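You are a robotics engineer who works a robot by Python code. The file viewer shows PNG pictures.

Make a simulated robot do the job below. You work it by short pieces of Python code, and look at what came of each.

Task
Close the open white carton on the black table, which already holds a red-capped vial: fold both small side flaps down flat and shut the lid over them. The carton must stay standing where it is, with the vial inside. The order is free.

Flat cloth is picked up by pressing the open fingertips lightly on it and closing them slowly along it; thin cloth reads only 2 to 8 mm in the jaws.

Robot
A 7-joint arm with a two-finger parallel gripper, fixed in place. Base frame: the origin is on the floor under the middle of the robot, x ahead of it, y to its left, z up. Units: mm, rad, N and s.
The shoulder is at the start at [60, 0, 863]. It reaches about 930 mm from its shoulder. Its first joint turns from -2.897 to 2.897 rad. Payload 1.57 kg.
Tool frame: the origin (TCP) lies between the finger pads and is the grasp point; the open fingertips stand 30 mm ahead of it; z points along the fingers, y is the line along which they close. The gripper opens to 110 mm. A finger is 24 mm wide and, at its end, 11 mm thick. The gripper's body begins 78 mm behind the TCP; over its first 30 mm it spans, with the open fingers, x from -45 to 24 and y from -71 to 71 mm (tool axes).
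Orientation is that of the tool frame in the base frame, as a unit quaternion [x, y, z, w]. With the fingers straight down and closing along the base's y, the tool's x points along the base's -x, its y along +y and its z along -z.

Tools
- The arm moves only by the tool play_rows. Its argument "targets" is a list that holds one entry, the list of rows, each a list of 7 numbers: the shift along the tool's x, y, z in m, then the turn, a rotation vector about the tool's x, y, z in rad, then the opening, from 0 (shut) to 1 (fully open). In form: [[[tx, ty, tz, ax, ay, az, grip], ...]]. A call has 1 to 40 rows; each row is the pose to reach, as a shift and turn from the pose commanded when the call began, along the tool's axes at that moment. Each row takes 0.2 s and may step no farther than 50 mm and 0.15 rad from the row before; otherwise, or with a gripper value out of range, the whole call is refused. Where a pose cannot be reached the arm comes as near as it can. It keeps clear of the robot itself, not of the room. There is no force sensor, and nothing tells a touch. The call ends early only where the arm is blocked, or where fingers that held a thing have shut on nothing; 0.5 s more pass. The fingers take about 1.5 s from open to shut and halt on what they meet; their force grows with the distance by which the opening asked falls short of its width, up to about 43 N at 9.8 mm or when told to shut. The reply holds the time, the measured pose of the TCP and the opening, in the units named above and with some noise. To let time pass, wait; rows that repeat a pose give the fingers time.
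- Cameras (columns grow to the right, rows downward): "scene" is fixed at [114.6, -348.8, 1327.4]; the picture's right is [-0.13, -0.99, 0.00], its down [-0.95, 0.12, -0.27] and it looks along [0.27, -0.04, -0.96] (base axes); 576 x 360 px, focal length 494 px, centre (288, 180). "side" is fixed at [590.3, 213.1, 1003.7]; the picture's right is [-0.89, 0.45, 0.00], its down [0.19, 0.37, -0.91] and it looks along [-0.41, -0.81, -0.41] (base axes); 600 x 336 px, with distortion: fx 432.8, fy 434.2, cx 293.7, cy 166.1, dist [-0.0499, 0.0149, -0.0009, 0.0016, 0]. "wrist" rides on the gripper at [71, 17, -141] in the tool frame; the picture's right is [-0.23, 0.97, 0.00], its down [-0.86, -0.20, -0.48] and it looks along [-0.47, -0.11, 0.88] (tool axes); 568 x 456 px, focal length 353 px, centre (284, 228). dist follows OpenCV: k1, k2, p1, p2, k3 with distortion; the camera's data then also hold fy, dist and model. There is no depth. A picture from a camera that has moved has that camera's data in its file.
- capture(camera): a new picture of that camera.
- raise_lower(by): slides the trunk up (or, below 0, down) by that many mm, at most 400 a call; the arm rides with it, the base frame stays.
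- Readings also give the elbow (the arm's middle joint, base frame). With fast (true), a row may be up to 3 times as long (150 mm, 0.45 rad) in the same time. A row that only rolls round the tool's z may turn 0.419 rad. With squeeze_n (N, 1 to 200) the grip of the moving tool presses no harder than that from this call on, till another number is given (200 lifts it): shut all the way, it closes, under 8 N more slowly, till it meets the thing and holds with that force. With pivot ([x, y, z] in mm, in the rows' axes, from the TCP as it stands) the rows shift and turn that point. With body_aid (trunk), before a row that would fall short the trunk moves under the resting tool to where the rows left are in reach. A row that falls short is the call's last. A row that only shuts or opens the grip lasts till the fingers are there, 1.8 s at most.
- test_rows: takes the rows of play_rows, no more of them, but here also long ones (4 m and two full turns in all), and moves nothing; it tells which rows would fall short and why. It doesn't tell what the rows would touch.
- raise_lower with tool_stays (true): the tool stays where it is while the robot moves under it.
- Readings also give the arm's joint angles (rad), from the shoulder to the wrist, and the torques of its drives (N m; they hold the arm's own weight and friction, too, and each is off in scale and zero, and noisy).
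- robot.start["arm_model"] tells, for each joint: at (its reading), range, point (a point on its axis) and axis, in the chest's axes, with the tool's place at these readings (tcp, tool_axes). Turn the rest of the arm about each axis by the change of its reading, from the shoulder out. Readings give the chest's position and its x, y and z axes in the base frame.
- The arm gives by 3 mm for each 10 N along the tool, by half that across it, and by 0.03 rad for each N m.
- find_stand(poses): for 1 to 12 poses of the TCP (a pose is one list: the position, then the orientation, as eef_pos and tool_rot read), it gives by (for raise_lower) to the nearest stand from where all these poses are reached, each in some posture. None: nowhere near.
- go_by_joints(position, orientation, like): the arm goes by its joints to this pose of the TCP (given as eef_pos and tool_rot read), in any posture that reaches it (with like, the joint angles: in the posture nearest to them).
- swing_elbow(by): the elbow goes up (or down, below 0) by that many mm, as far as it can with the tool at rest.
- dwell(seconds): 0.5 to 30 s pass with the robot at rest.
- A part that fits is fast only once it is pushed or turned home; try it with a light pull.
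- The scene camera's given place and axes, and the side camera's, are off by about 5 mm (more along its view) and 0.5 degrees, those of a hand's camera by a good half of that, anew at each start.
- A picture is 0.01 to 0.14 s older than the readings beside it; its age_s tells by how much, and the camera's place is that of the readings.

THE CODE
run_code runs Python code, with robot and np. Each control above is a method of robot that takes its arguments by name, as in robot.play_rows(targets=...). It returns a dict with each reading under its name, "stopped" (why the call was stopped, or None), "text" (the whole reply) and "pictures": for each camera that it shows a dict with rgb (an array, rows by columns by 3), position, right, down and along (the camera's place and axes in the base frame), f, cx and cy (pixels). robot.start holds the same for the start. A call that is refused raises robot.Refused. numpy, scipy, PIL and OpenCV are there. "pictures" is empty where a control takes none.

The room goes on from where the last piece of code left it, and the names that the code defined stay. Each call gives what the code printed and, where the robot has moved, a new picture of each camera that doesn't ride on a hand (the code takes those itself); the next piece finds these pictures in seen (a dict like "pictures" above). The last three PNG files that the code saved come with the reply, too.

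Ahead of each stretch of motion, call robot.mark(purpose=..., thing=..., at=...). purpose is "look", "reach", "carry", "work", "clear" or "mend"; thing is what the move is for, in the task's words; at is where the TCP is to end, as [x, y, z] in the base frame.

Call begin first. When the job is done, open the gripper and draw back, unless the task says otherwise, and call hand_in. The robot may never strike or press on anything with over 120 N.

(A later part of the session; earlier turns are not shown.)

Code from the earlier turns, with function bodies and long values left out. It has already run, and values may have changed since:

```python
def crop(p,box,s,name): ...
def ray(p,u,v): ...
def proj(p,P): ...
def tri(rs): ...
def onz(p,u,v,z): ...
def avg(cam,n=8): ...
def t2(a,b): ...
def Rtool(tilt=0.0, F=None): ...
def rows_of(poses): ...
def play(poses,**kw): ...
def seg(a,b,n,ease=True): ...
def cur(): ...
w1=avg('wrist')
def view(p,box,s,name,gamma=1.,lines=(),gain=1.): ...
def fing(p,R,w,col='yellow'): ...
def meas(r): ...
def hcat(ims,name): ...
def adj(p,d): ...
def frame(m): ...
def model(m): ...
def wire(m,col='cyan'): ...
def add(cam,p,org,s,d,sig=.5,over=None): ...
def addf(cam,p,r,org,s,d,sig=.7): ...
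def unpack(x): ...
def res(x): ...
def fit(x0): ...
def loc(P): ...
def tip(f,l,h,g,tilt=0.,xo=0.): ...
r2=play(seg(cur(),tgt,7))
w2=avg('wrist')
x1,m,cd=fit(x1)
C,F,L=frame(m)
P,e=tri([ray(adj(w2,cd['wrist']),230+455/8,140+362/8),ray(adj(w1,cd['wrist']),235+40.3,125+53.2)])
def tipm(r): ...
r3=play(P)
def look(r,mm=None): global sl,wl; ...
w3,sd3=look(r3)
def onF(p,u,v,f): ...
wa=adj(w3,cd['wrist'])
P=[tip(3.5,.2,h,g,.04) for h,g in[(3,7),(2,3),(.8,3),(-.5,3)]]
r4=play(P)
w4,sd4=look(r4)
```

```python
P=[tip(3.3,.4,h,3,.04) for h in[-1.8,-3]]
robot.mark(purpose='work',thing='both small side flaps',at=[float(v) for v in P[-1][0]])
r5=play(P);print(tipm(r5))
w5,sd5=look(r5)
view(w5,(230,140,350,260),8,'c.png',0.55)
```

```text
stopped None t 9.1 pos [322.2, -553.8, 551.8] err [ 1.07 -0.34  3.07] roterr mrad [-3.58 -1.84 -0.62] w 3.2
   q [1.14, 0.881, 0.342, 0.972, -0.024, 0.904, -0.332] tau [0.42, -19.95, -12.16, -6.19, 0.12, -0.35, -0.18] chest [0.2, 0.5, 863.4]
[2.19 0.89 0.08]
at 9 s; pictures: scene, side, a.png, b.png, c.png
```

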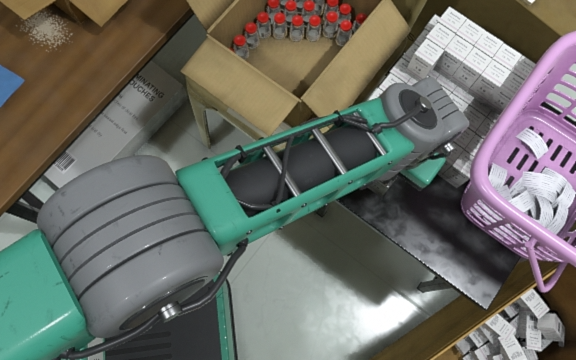

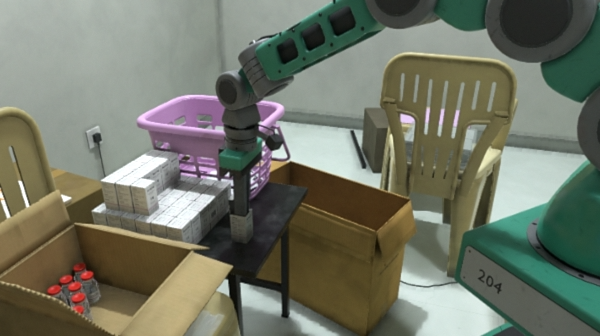

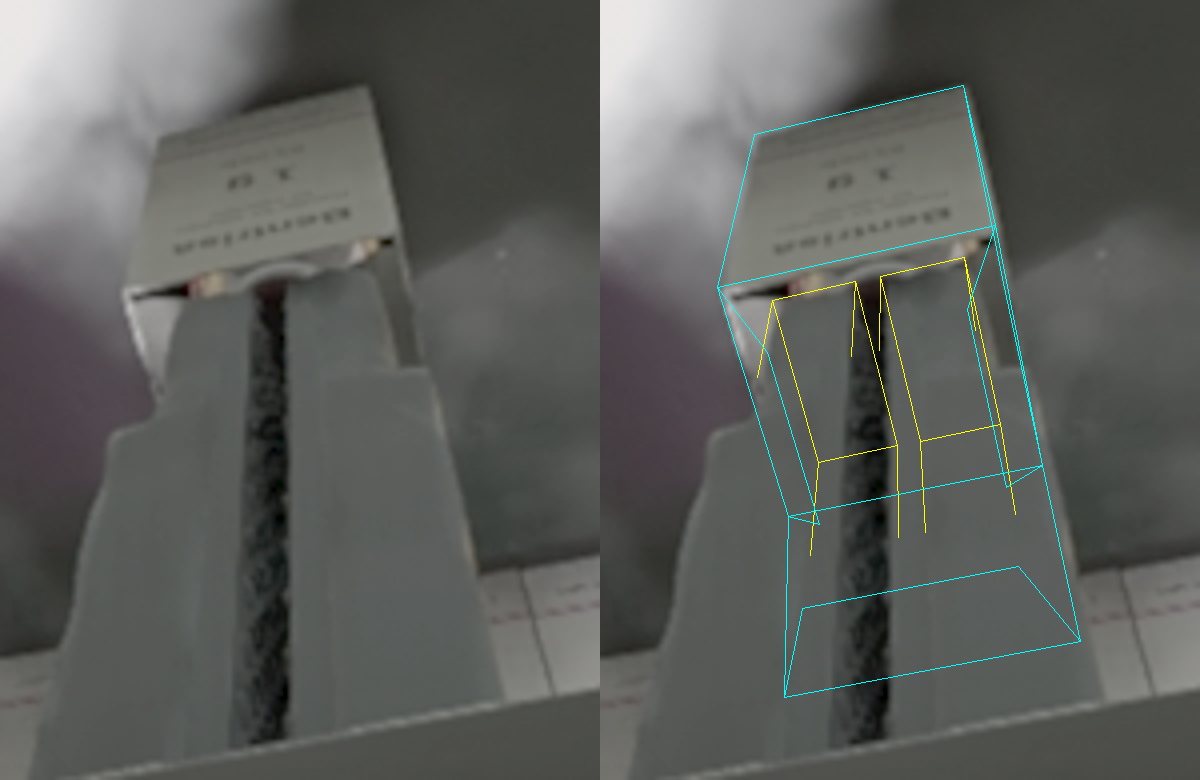

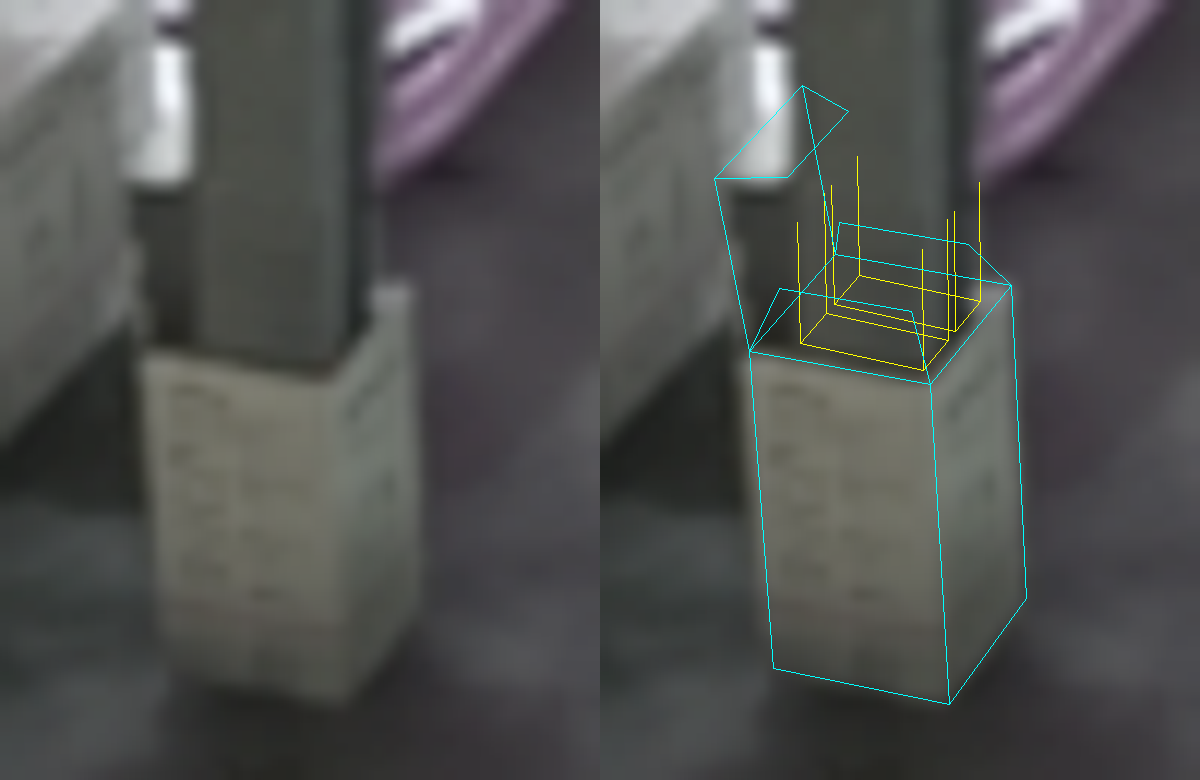

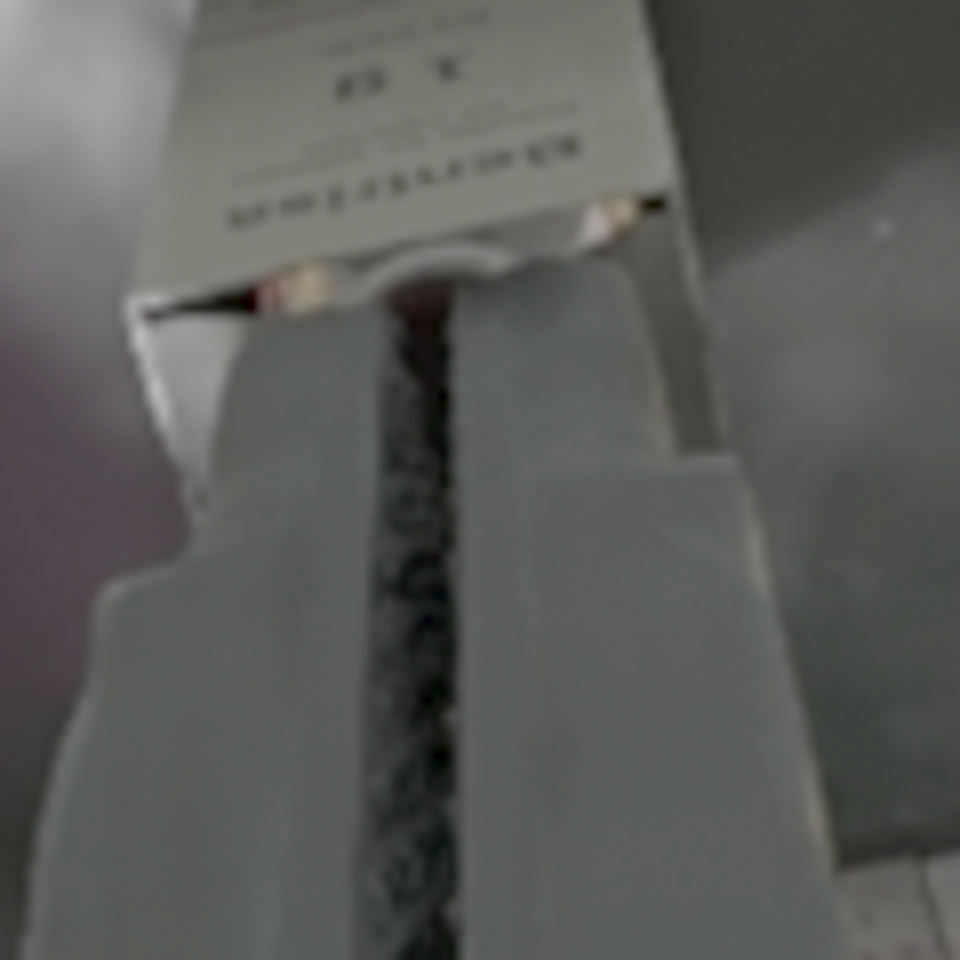

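```python
P=[tip(f,.4,h,3,.04) for f,h in[(3.8,3),(6,15),(7,31),(3,44),(-10,49),(-26,48),(-37,43),(-40,34),(-39,29)]]
robot.mark(purpose='reach',thing='lid of the carton',at=[float(v) for v in P[-1][0]])
r6=play(P);print(tipm(r6))
def look(r,mm=None):
    global wl,sl,org
    wl=avg('wrist');sl=avg('side');mm=mm or m
    wa=adj(wl,cd['wrist']);u,v=proj(wa,C)[0].astype(int)
    hcat([view(wa,(u-75,v-100,u+75,v+100),4,None,0.6,ls) for ls in([],fing(*meas(r))+wire(mm))],'a.png')
    hcat([view(adj(sl,cd['side']),(212,185,262,250),12,None,0.7,ls) for ls in([],fing(*meas(r))+wire(mm))],'b.png')
    org=(int(u-60),int(v-55));print('org',org)
    view(wl,(org[0],org[1],org[0]+120,org[1]+130),8,'c.png',0.7)
    return wl,sl
w6,sd6=look(r6,dict(m,fL=0,fR=0))
```

```text
stopped None t 11.4 pos [351.5, -582.4, 581.2] err [0.59 1.1  0.47] roterr mrad [-1.   -0.75  1.25] w 3.2
   q [1.117, 1.035, 0.223, 0.773, -0.028, 1.068, -0.302] tau [-0.02, -25.24, -14.61, -7.59, 0.09, -0.09, -0.13] chest [0.4, 0.2, 863.3]
[-38.67   1.59  29.47]
org (209, 51)
at 11 s; pictures: scene, side, a.png, b.png, c.png
```

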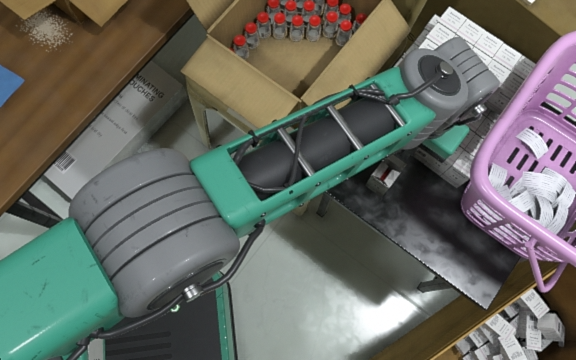

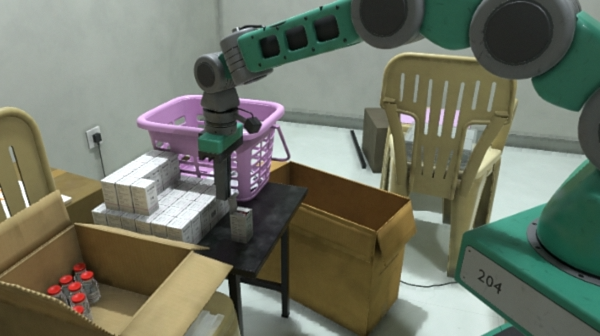

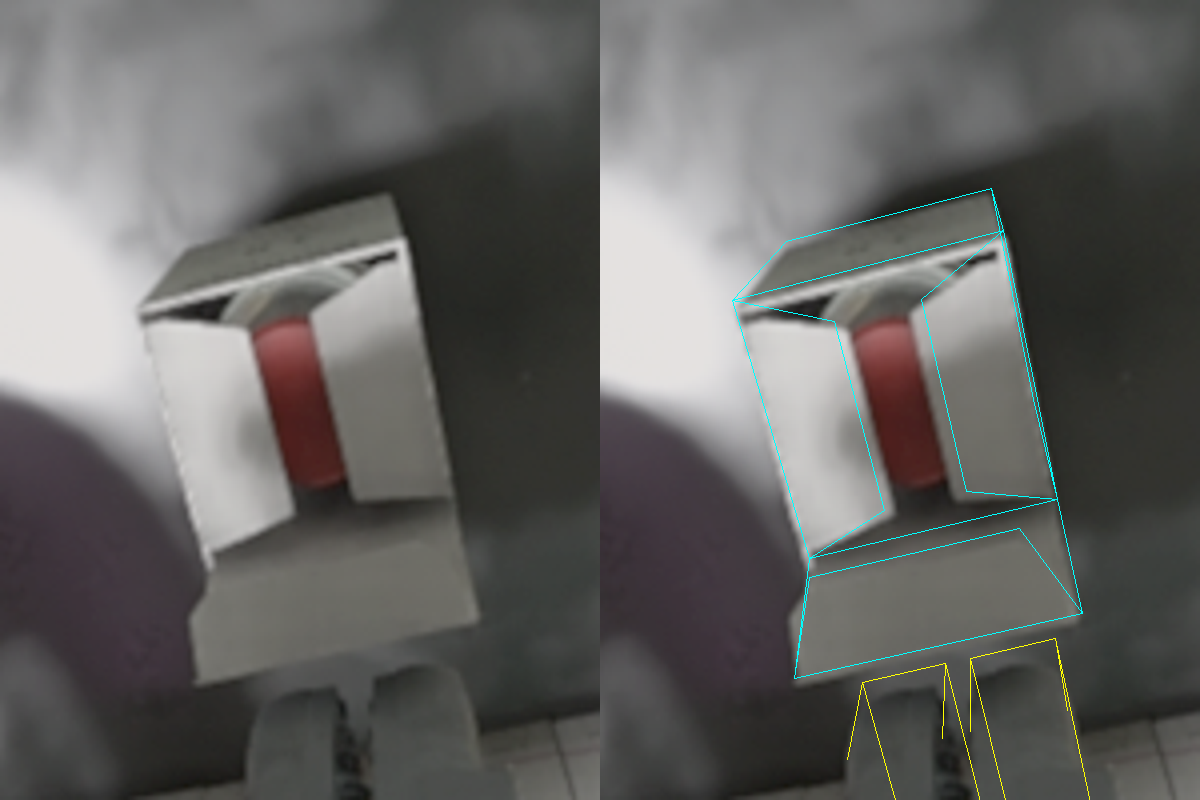

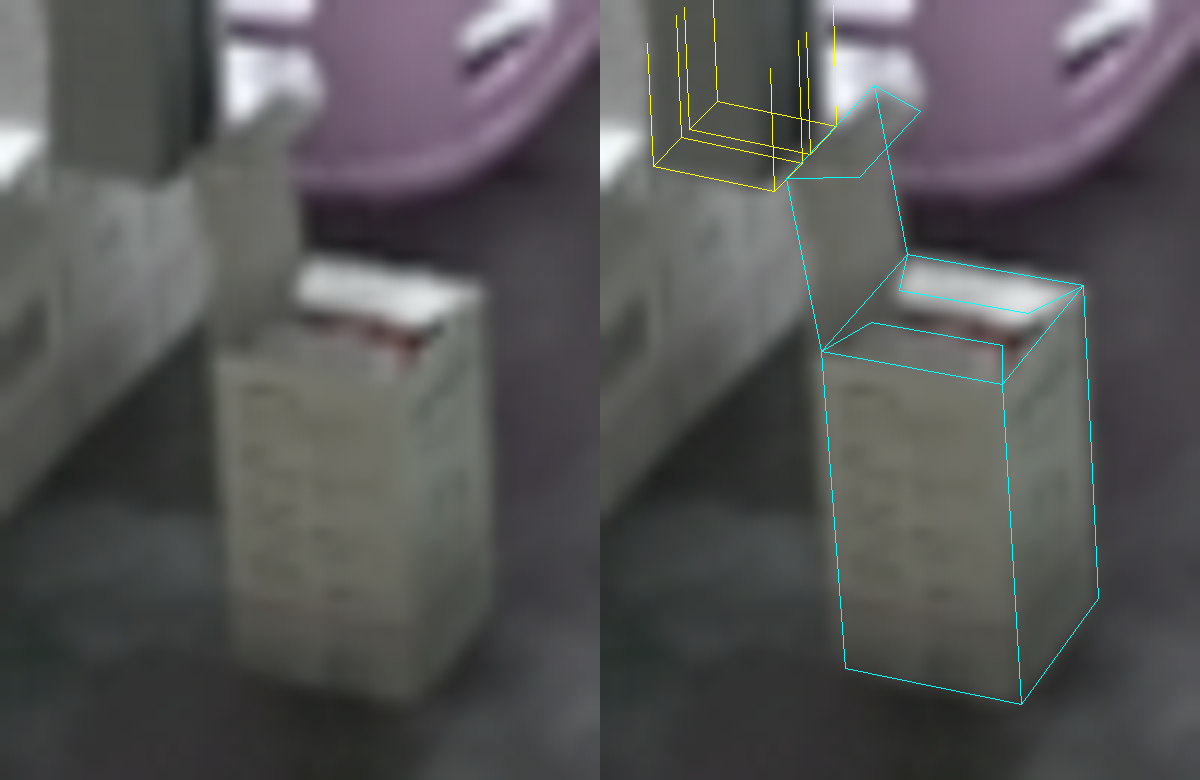

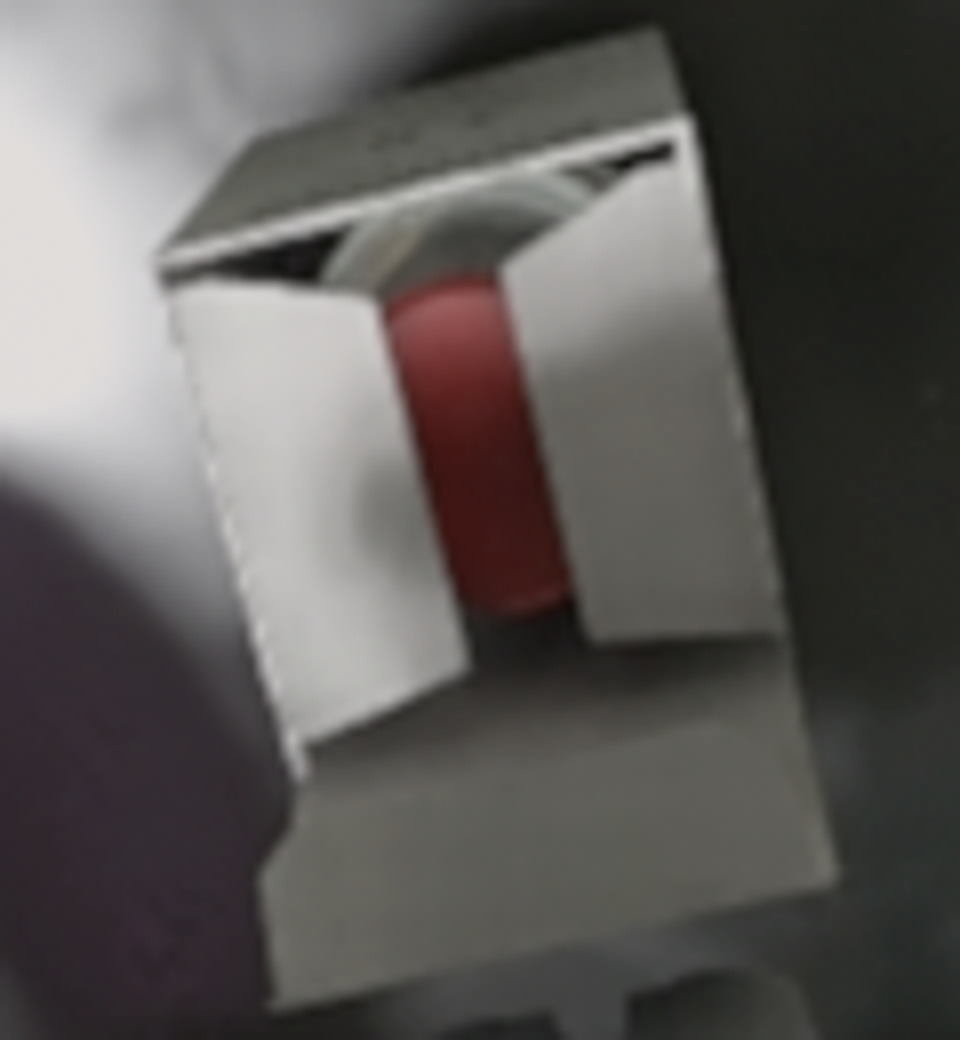

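```python
def arc(deg,rad=28.,tilt=.04,hf=-18.3,l=.4):
    a=np.radians(deg);return tip(hf+rad*np.cos(a),l,rad*np.sin(a),3,tilt,11.5)
P=[arc(a,rd) for a,rd in[(101,29),(94,28.7),(86,28.4),(78,28.1),(70,27.8),(62,27.5),(54,27.2)]]
robot.mark(purpose='work',thing='lid of the carton',at=[float(v) for v in P[-1][0]])
r7=play(P);print(tipm(r7))
m2=dict(m,fL=0,fR=0,fl=13.5)
w7,sd7=look(r7,dict(m2,la=np.radians(54)))
```

```text
stopped None t 13.2 pos [333.6, -566.7, 573.6] err [ 0.43 -1.09 -0.59] roterr mrad [-1.   -0.75  1.25] w 3.2
   q [1.129, 0.915, 0.298, 0.908, -0.026, 0.981, -0.319] tau [0.52, -24.0, -14.59, -7.06, -0.02, -0.01, -0.19] chest [0.4, 0.2, 863.3]
[-14.92  -0.07  21.87]
org (220, 98)
at 13 s; pictures: scene, side, a.png, b.png, c.png
```

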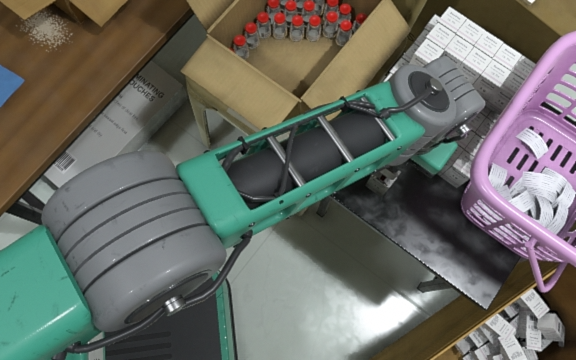

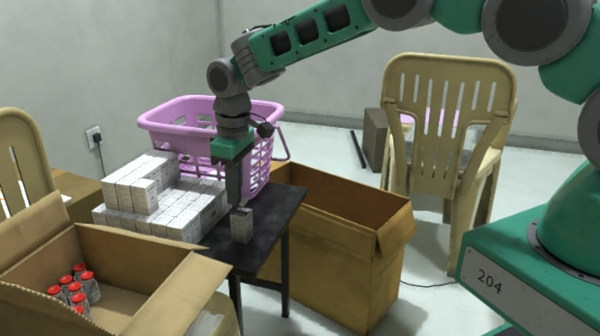

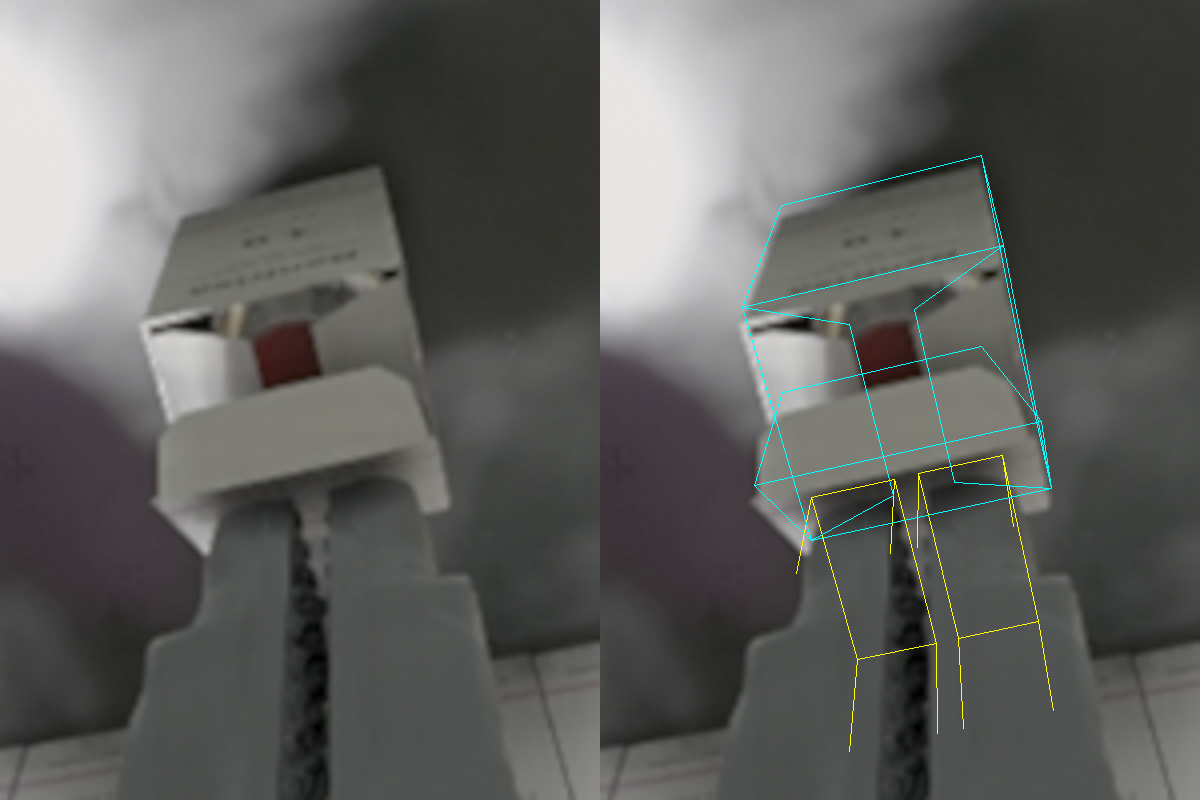

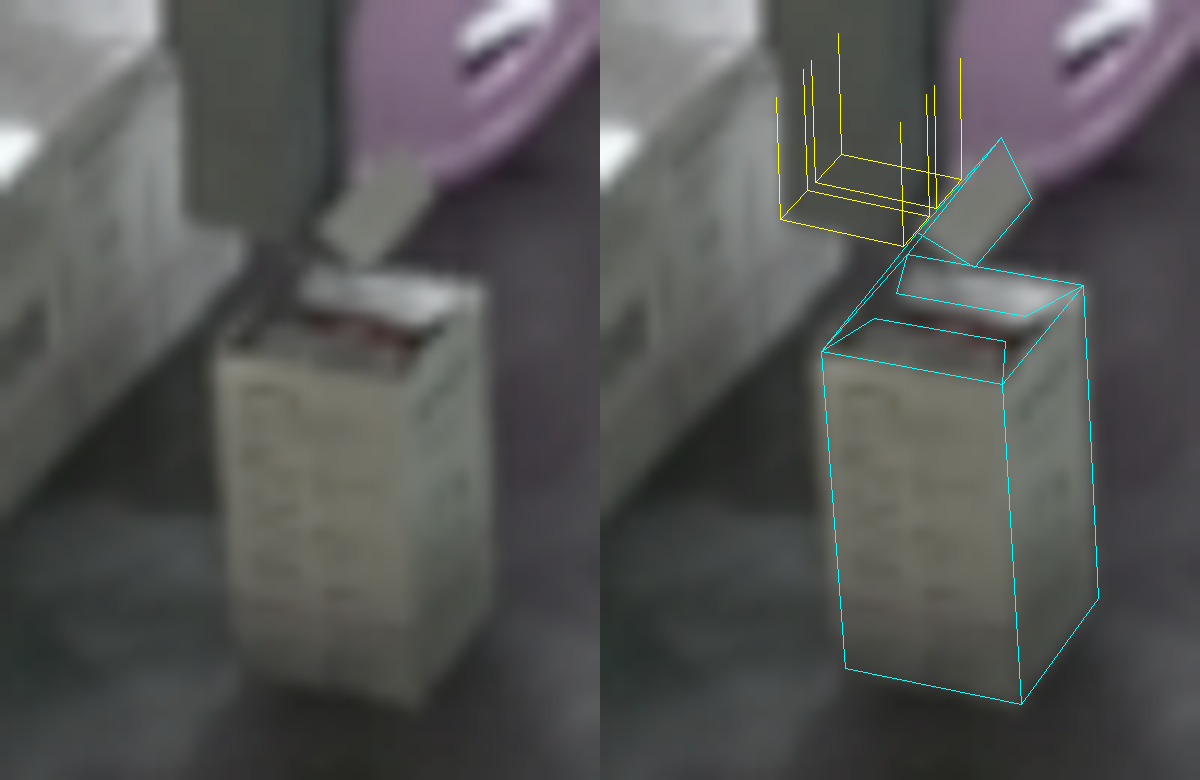

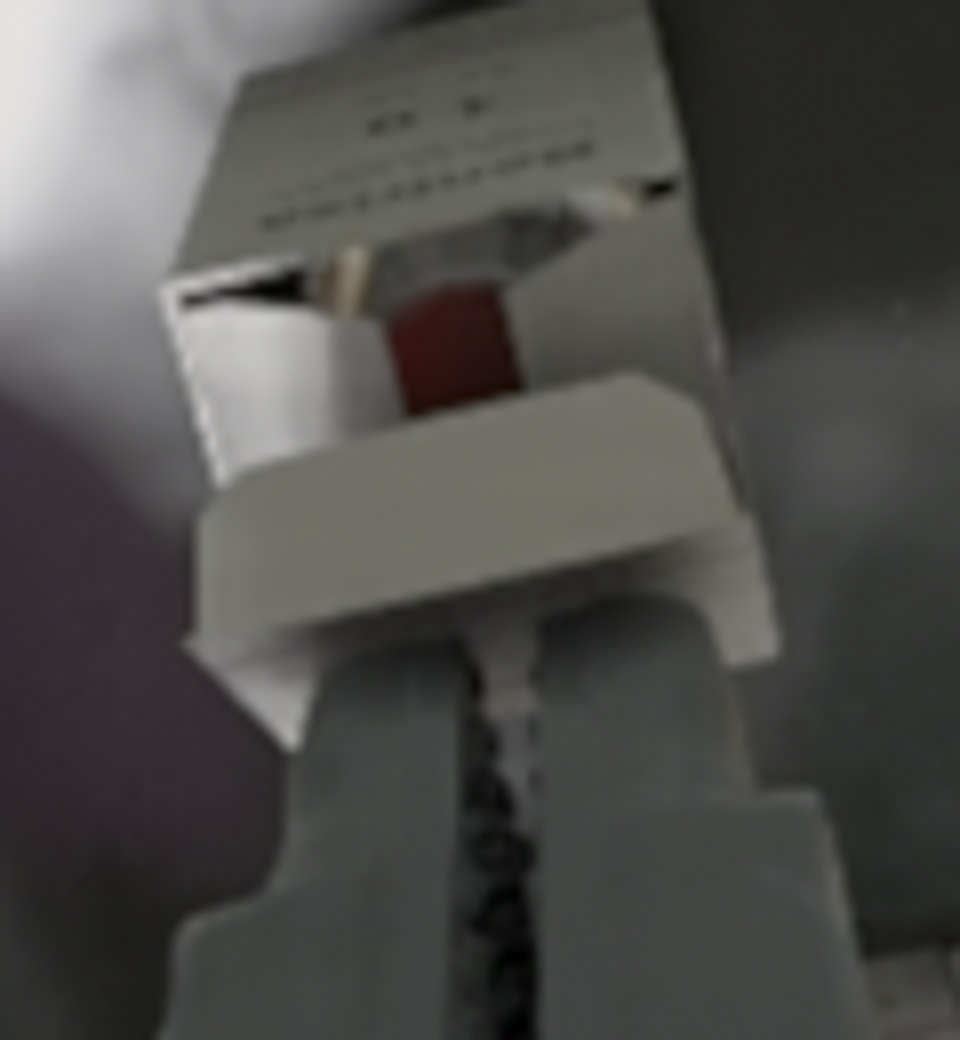

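```python
P=[arc(a,rd,hf=-18.6) for a,rd in[(47,27.2),(39,27.2),(31,27.2),(24,27.2),(19,27.2)]]
robot.mark(purpose='work',thing='lid of the carton',at=[float(v) for v in P[-1][0]])
r8=play(P);print(tipm(r8))
w8,sd8=look(r8,dict(m2,la=np.radians(19)))
```

```text
stopped None t 14.5 pos [325.8, -560.1, 560.9] err [-0.73 -1.19 -0.14] roterr mrad [-1.   -0.75  1.25] w 3.2
   q [1.134, 0.899, 0.323, 0.939, -0.024, 0.941, -0.325] tau [0.35, -23.06, -13.83, -7.09, 0.07, 0.03, -0.17] chest [0.3, 0.3, 863.4]
[-4.74 -0.96  9.17]
org (226, 120)
at 15 s; pictures: scene, side, a.png, b.png, c.png
```

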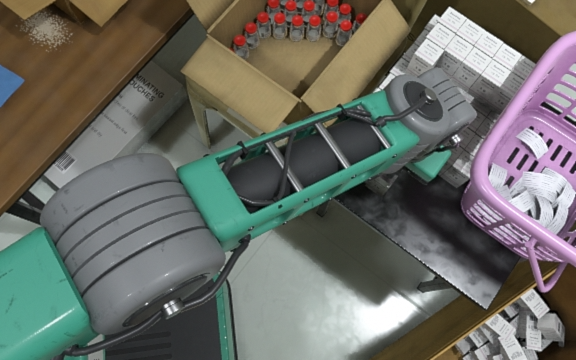

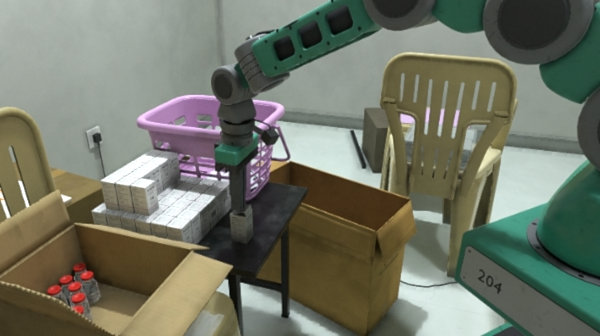

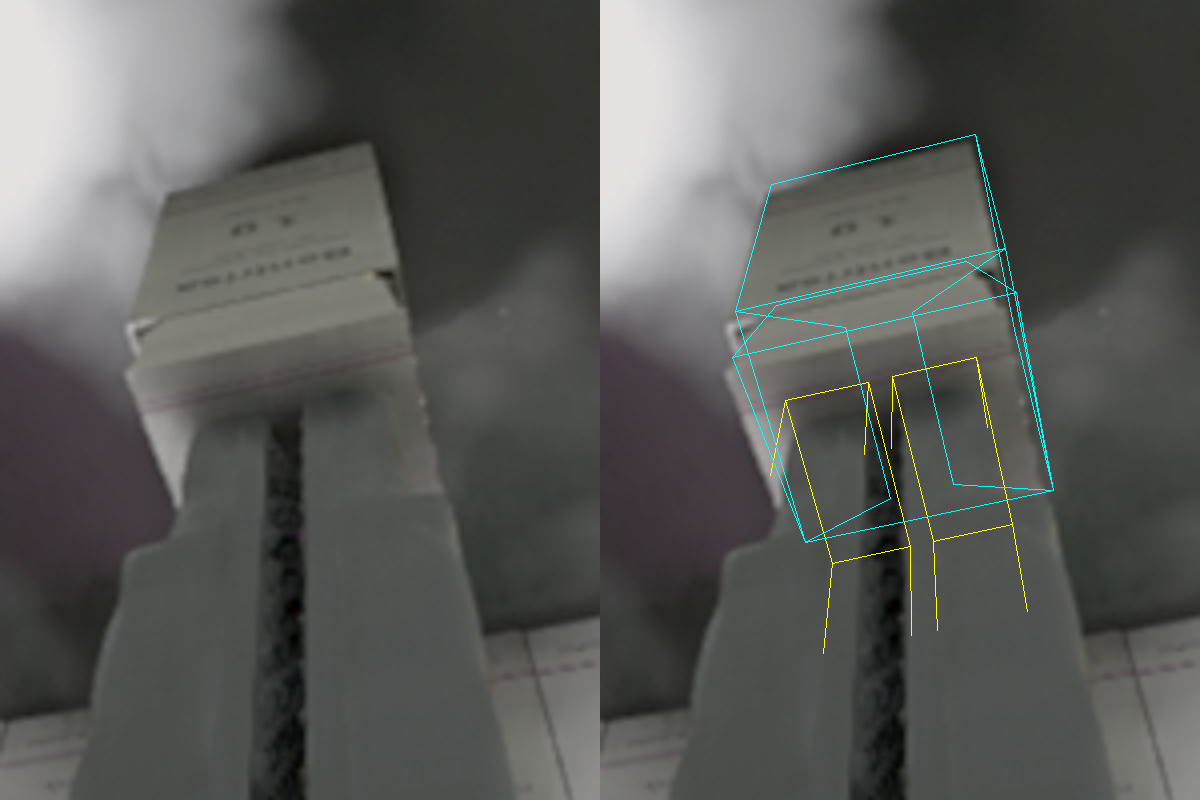

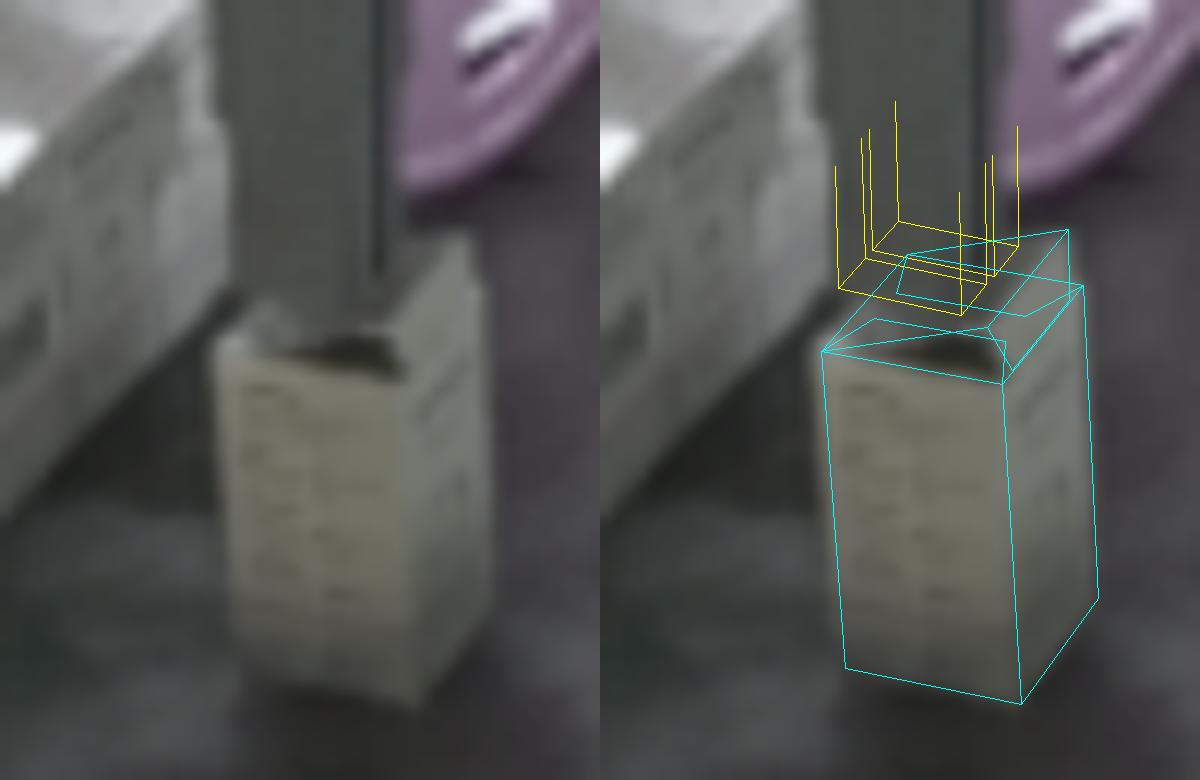

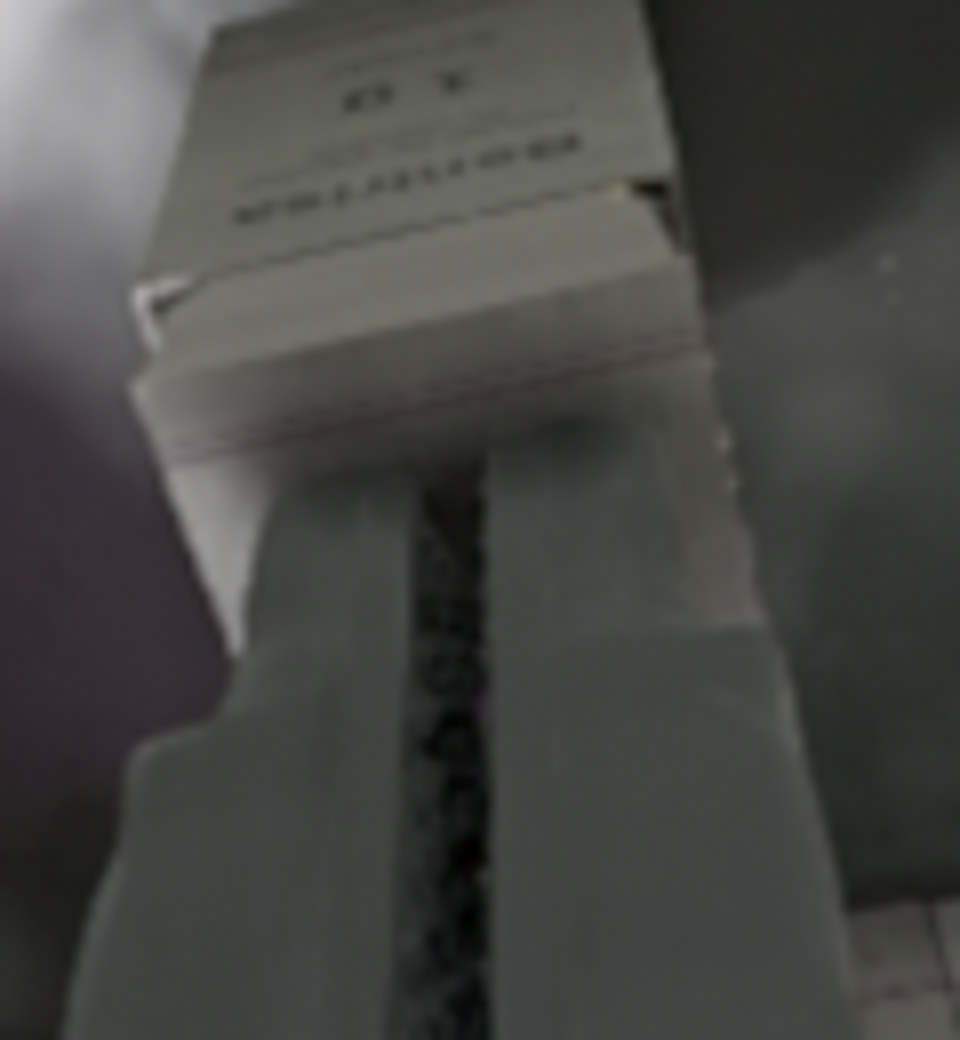

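```python
P=[arc(a,27.2,hf=-18.6) for a in[14,9,5,1.5,-1.5]]
robot.mark(purpose='work',thing='lid of the carton',at=[float(v) for v in P[-1][0]])
r9=play(P);print(tipm(r9))
w9,sd9=look(r9,dict(m2,la=0))
```

```text
stopped None t 15.7 pos [326.1, -558.9, 552.6] err [ 0.61 -1.04  1.12] roterr mrad [-1.   -0.75  1.25] w 3.2
   q [1.134, 0.909, 0.328, 0.939, -0.023, 0.927, -0.326] tau [0.47, -21.04, -12.76, -6.11, 0.0, 0.06, -0.13] chest [0.3, 0.4, 863.4]
[-4.1   0.1   0.87]
org (226, 127)
at 16 s; pictures: scene, side, a.png, b.png, c.png
```

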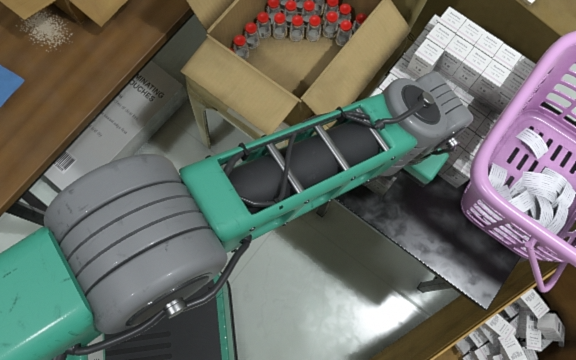

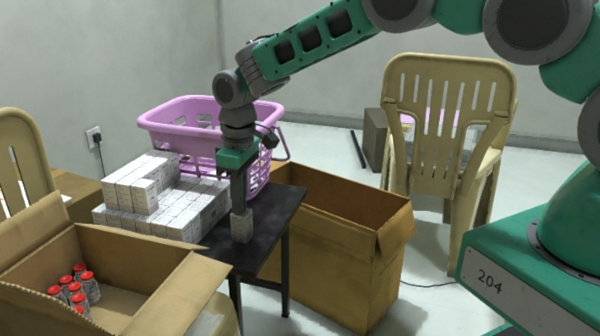

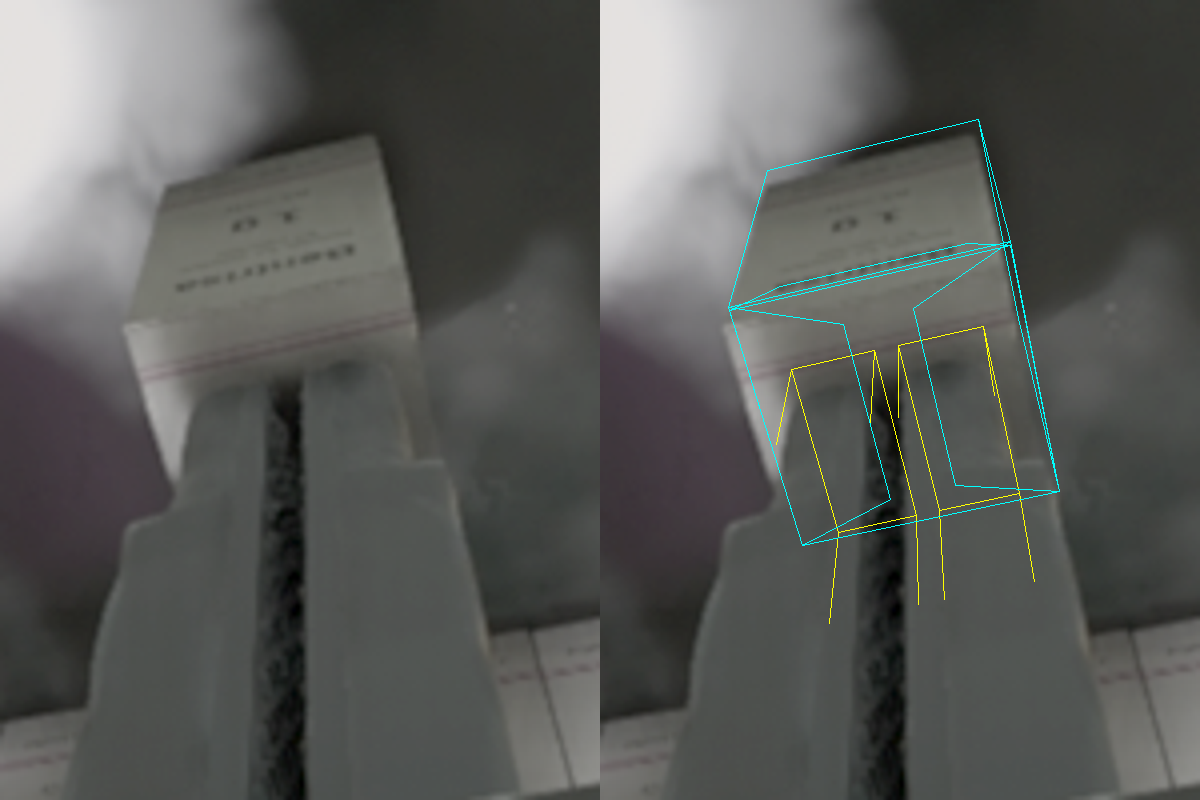

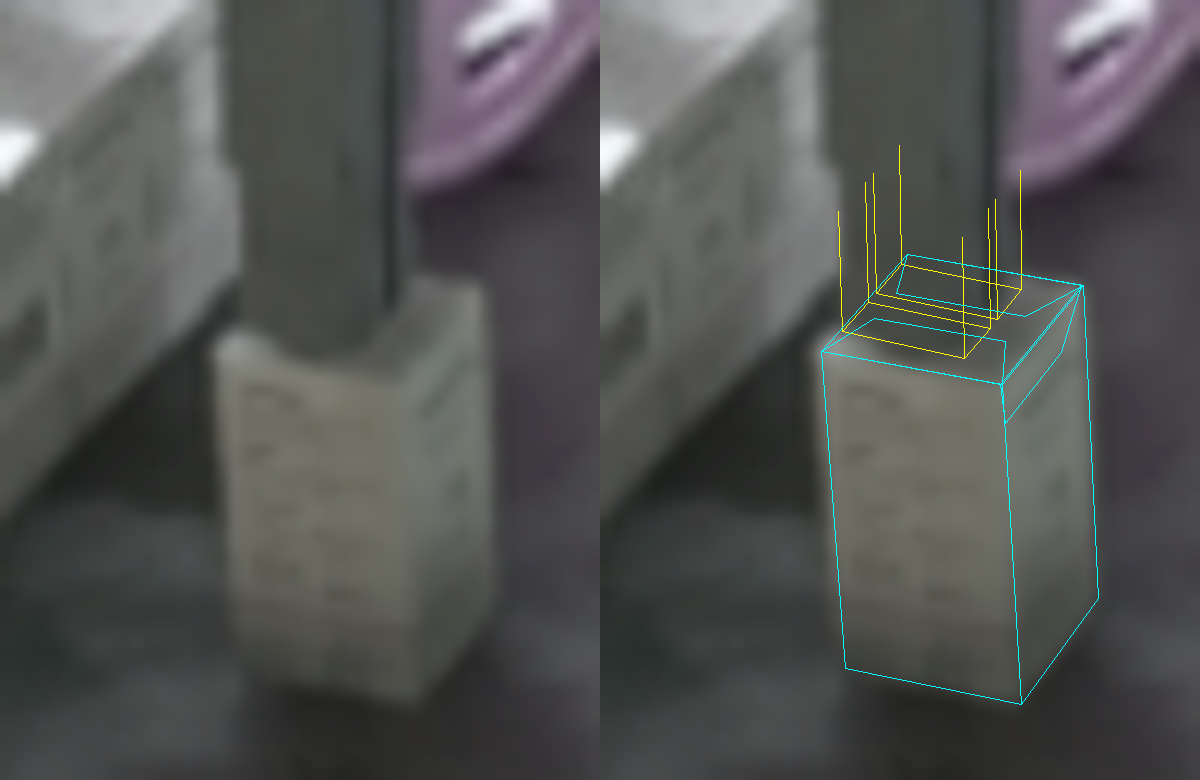

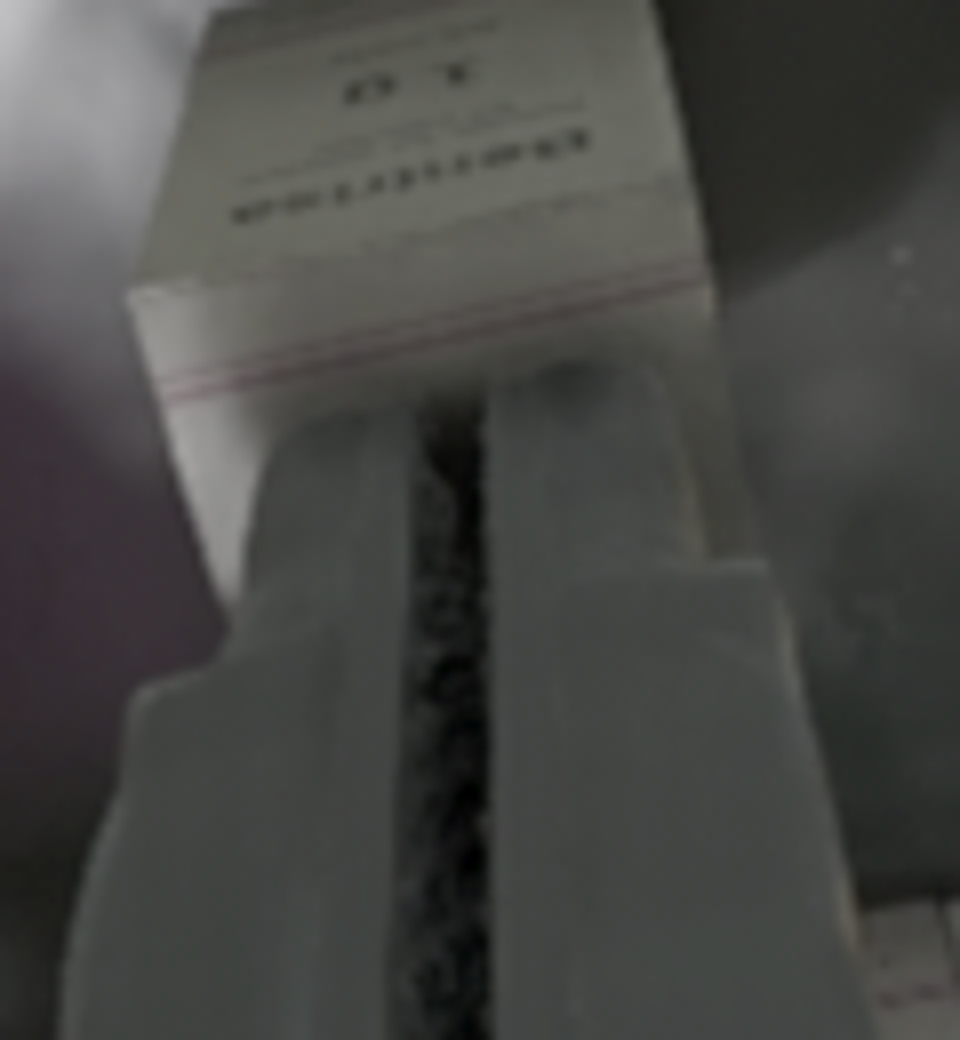

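```python
P=[tip(f,l,h,g,.04) for f,l,h,g in[(-2.9,.4,4,3),(-2.5,1,14,14),(-1,4,30,30),(2,9,50,46),(6,14,70,62),(11,19,88,78),(15,23,101,94),(17,25,107,110)]]
robot.mark(purpose='clear',thing='closed carton',at=[float(v) for v in P[-1][0]])
r10=play(P);print(tipm(r10))
w10,sd10=look(r10,dict(m2,la=0))
```

```text
stopped None t 17.7 pos [329.1, -527.0, 657.2] err [ 0.15 -0.59 -1.53] roterr mrad [ 0.07 -3.36  1.3 ] w 109.8
   q [1.107, 0.625, 0.335, 1.121, -0.026, 1.021, -0.295] tau [0.82, -21.37, -14.47, -8.07, -0.11, 0.05, -0.23] chest [0.4, 0.3, 863.3]
[ 16.41  24.77 105.47]
org (199, 107)
at 18 s; pictures: scene, side, a.png, b.png, c.png
```

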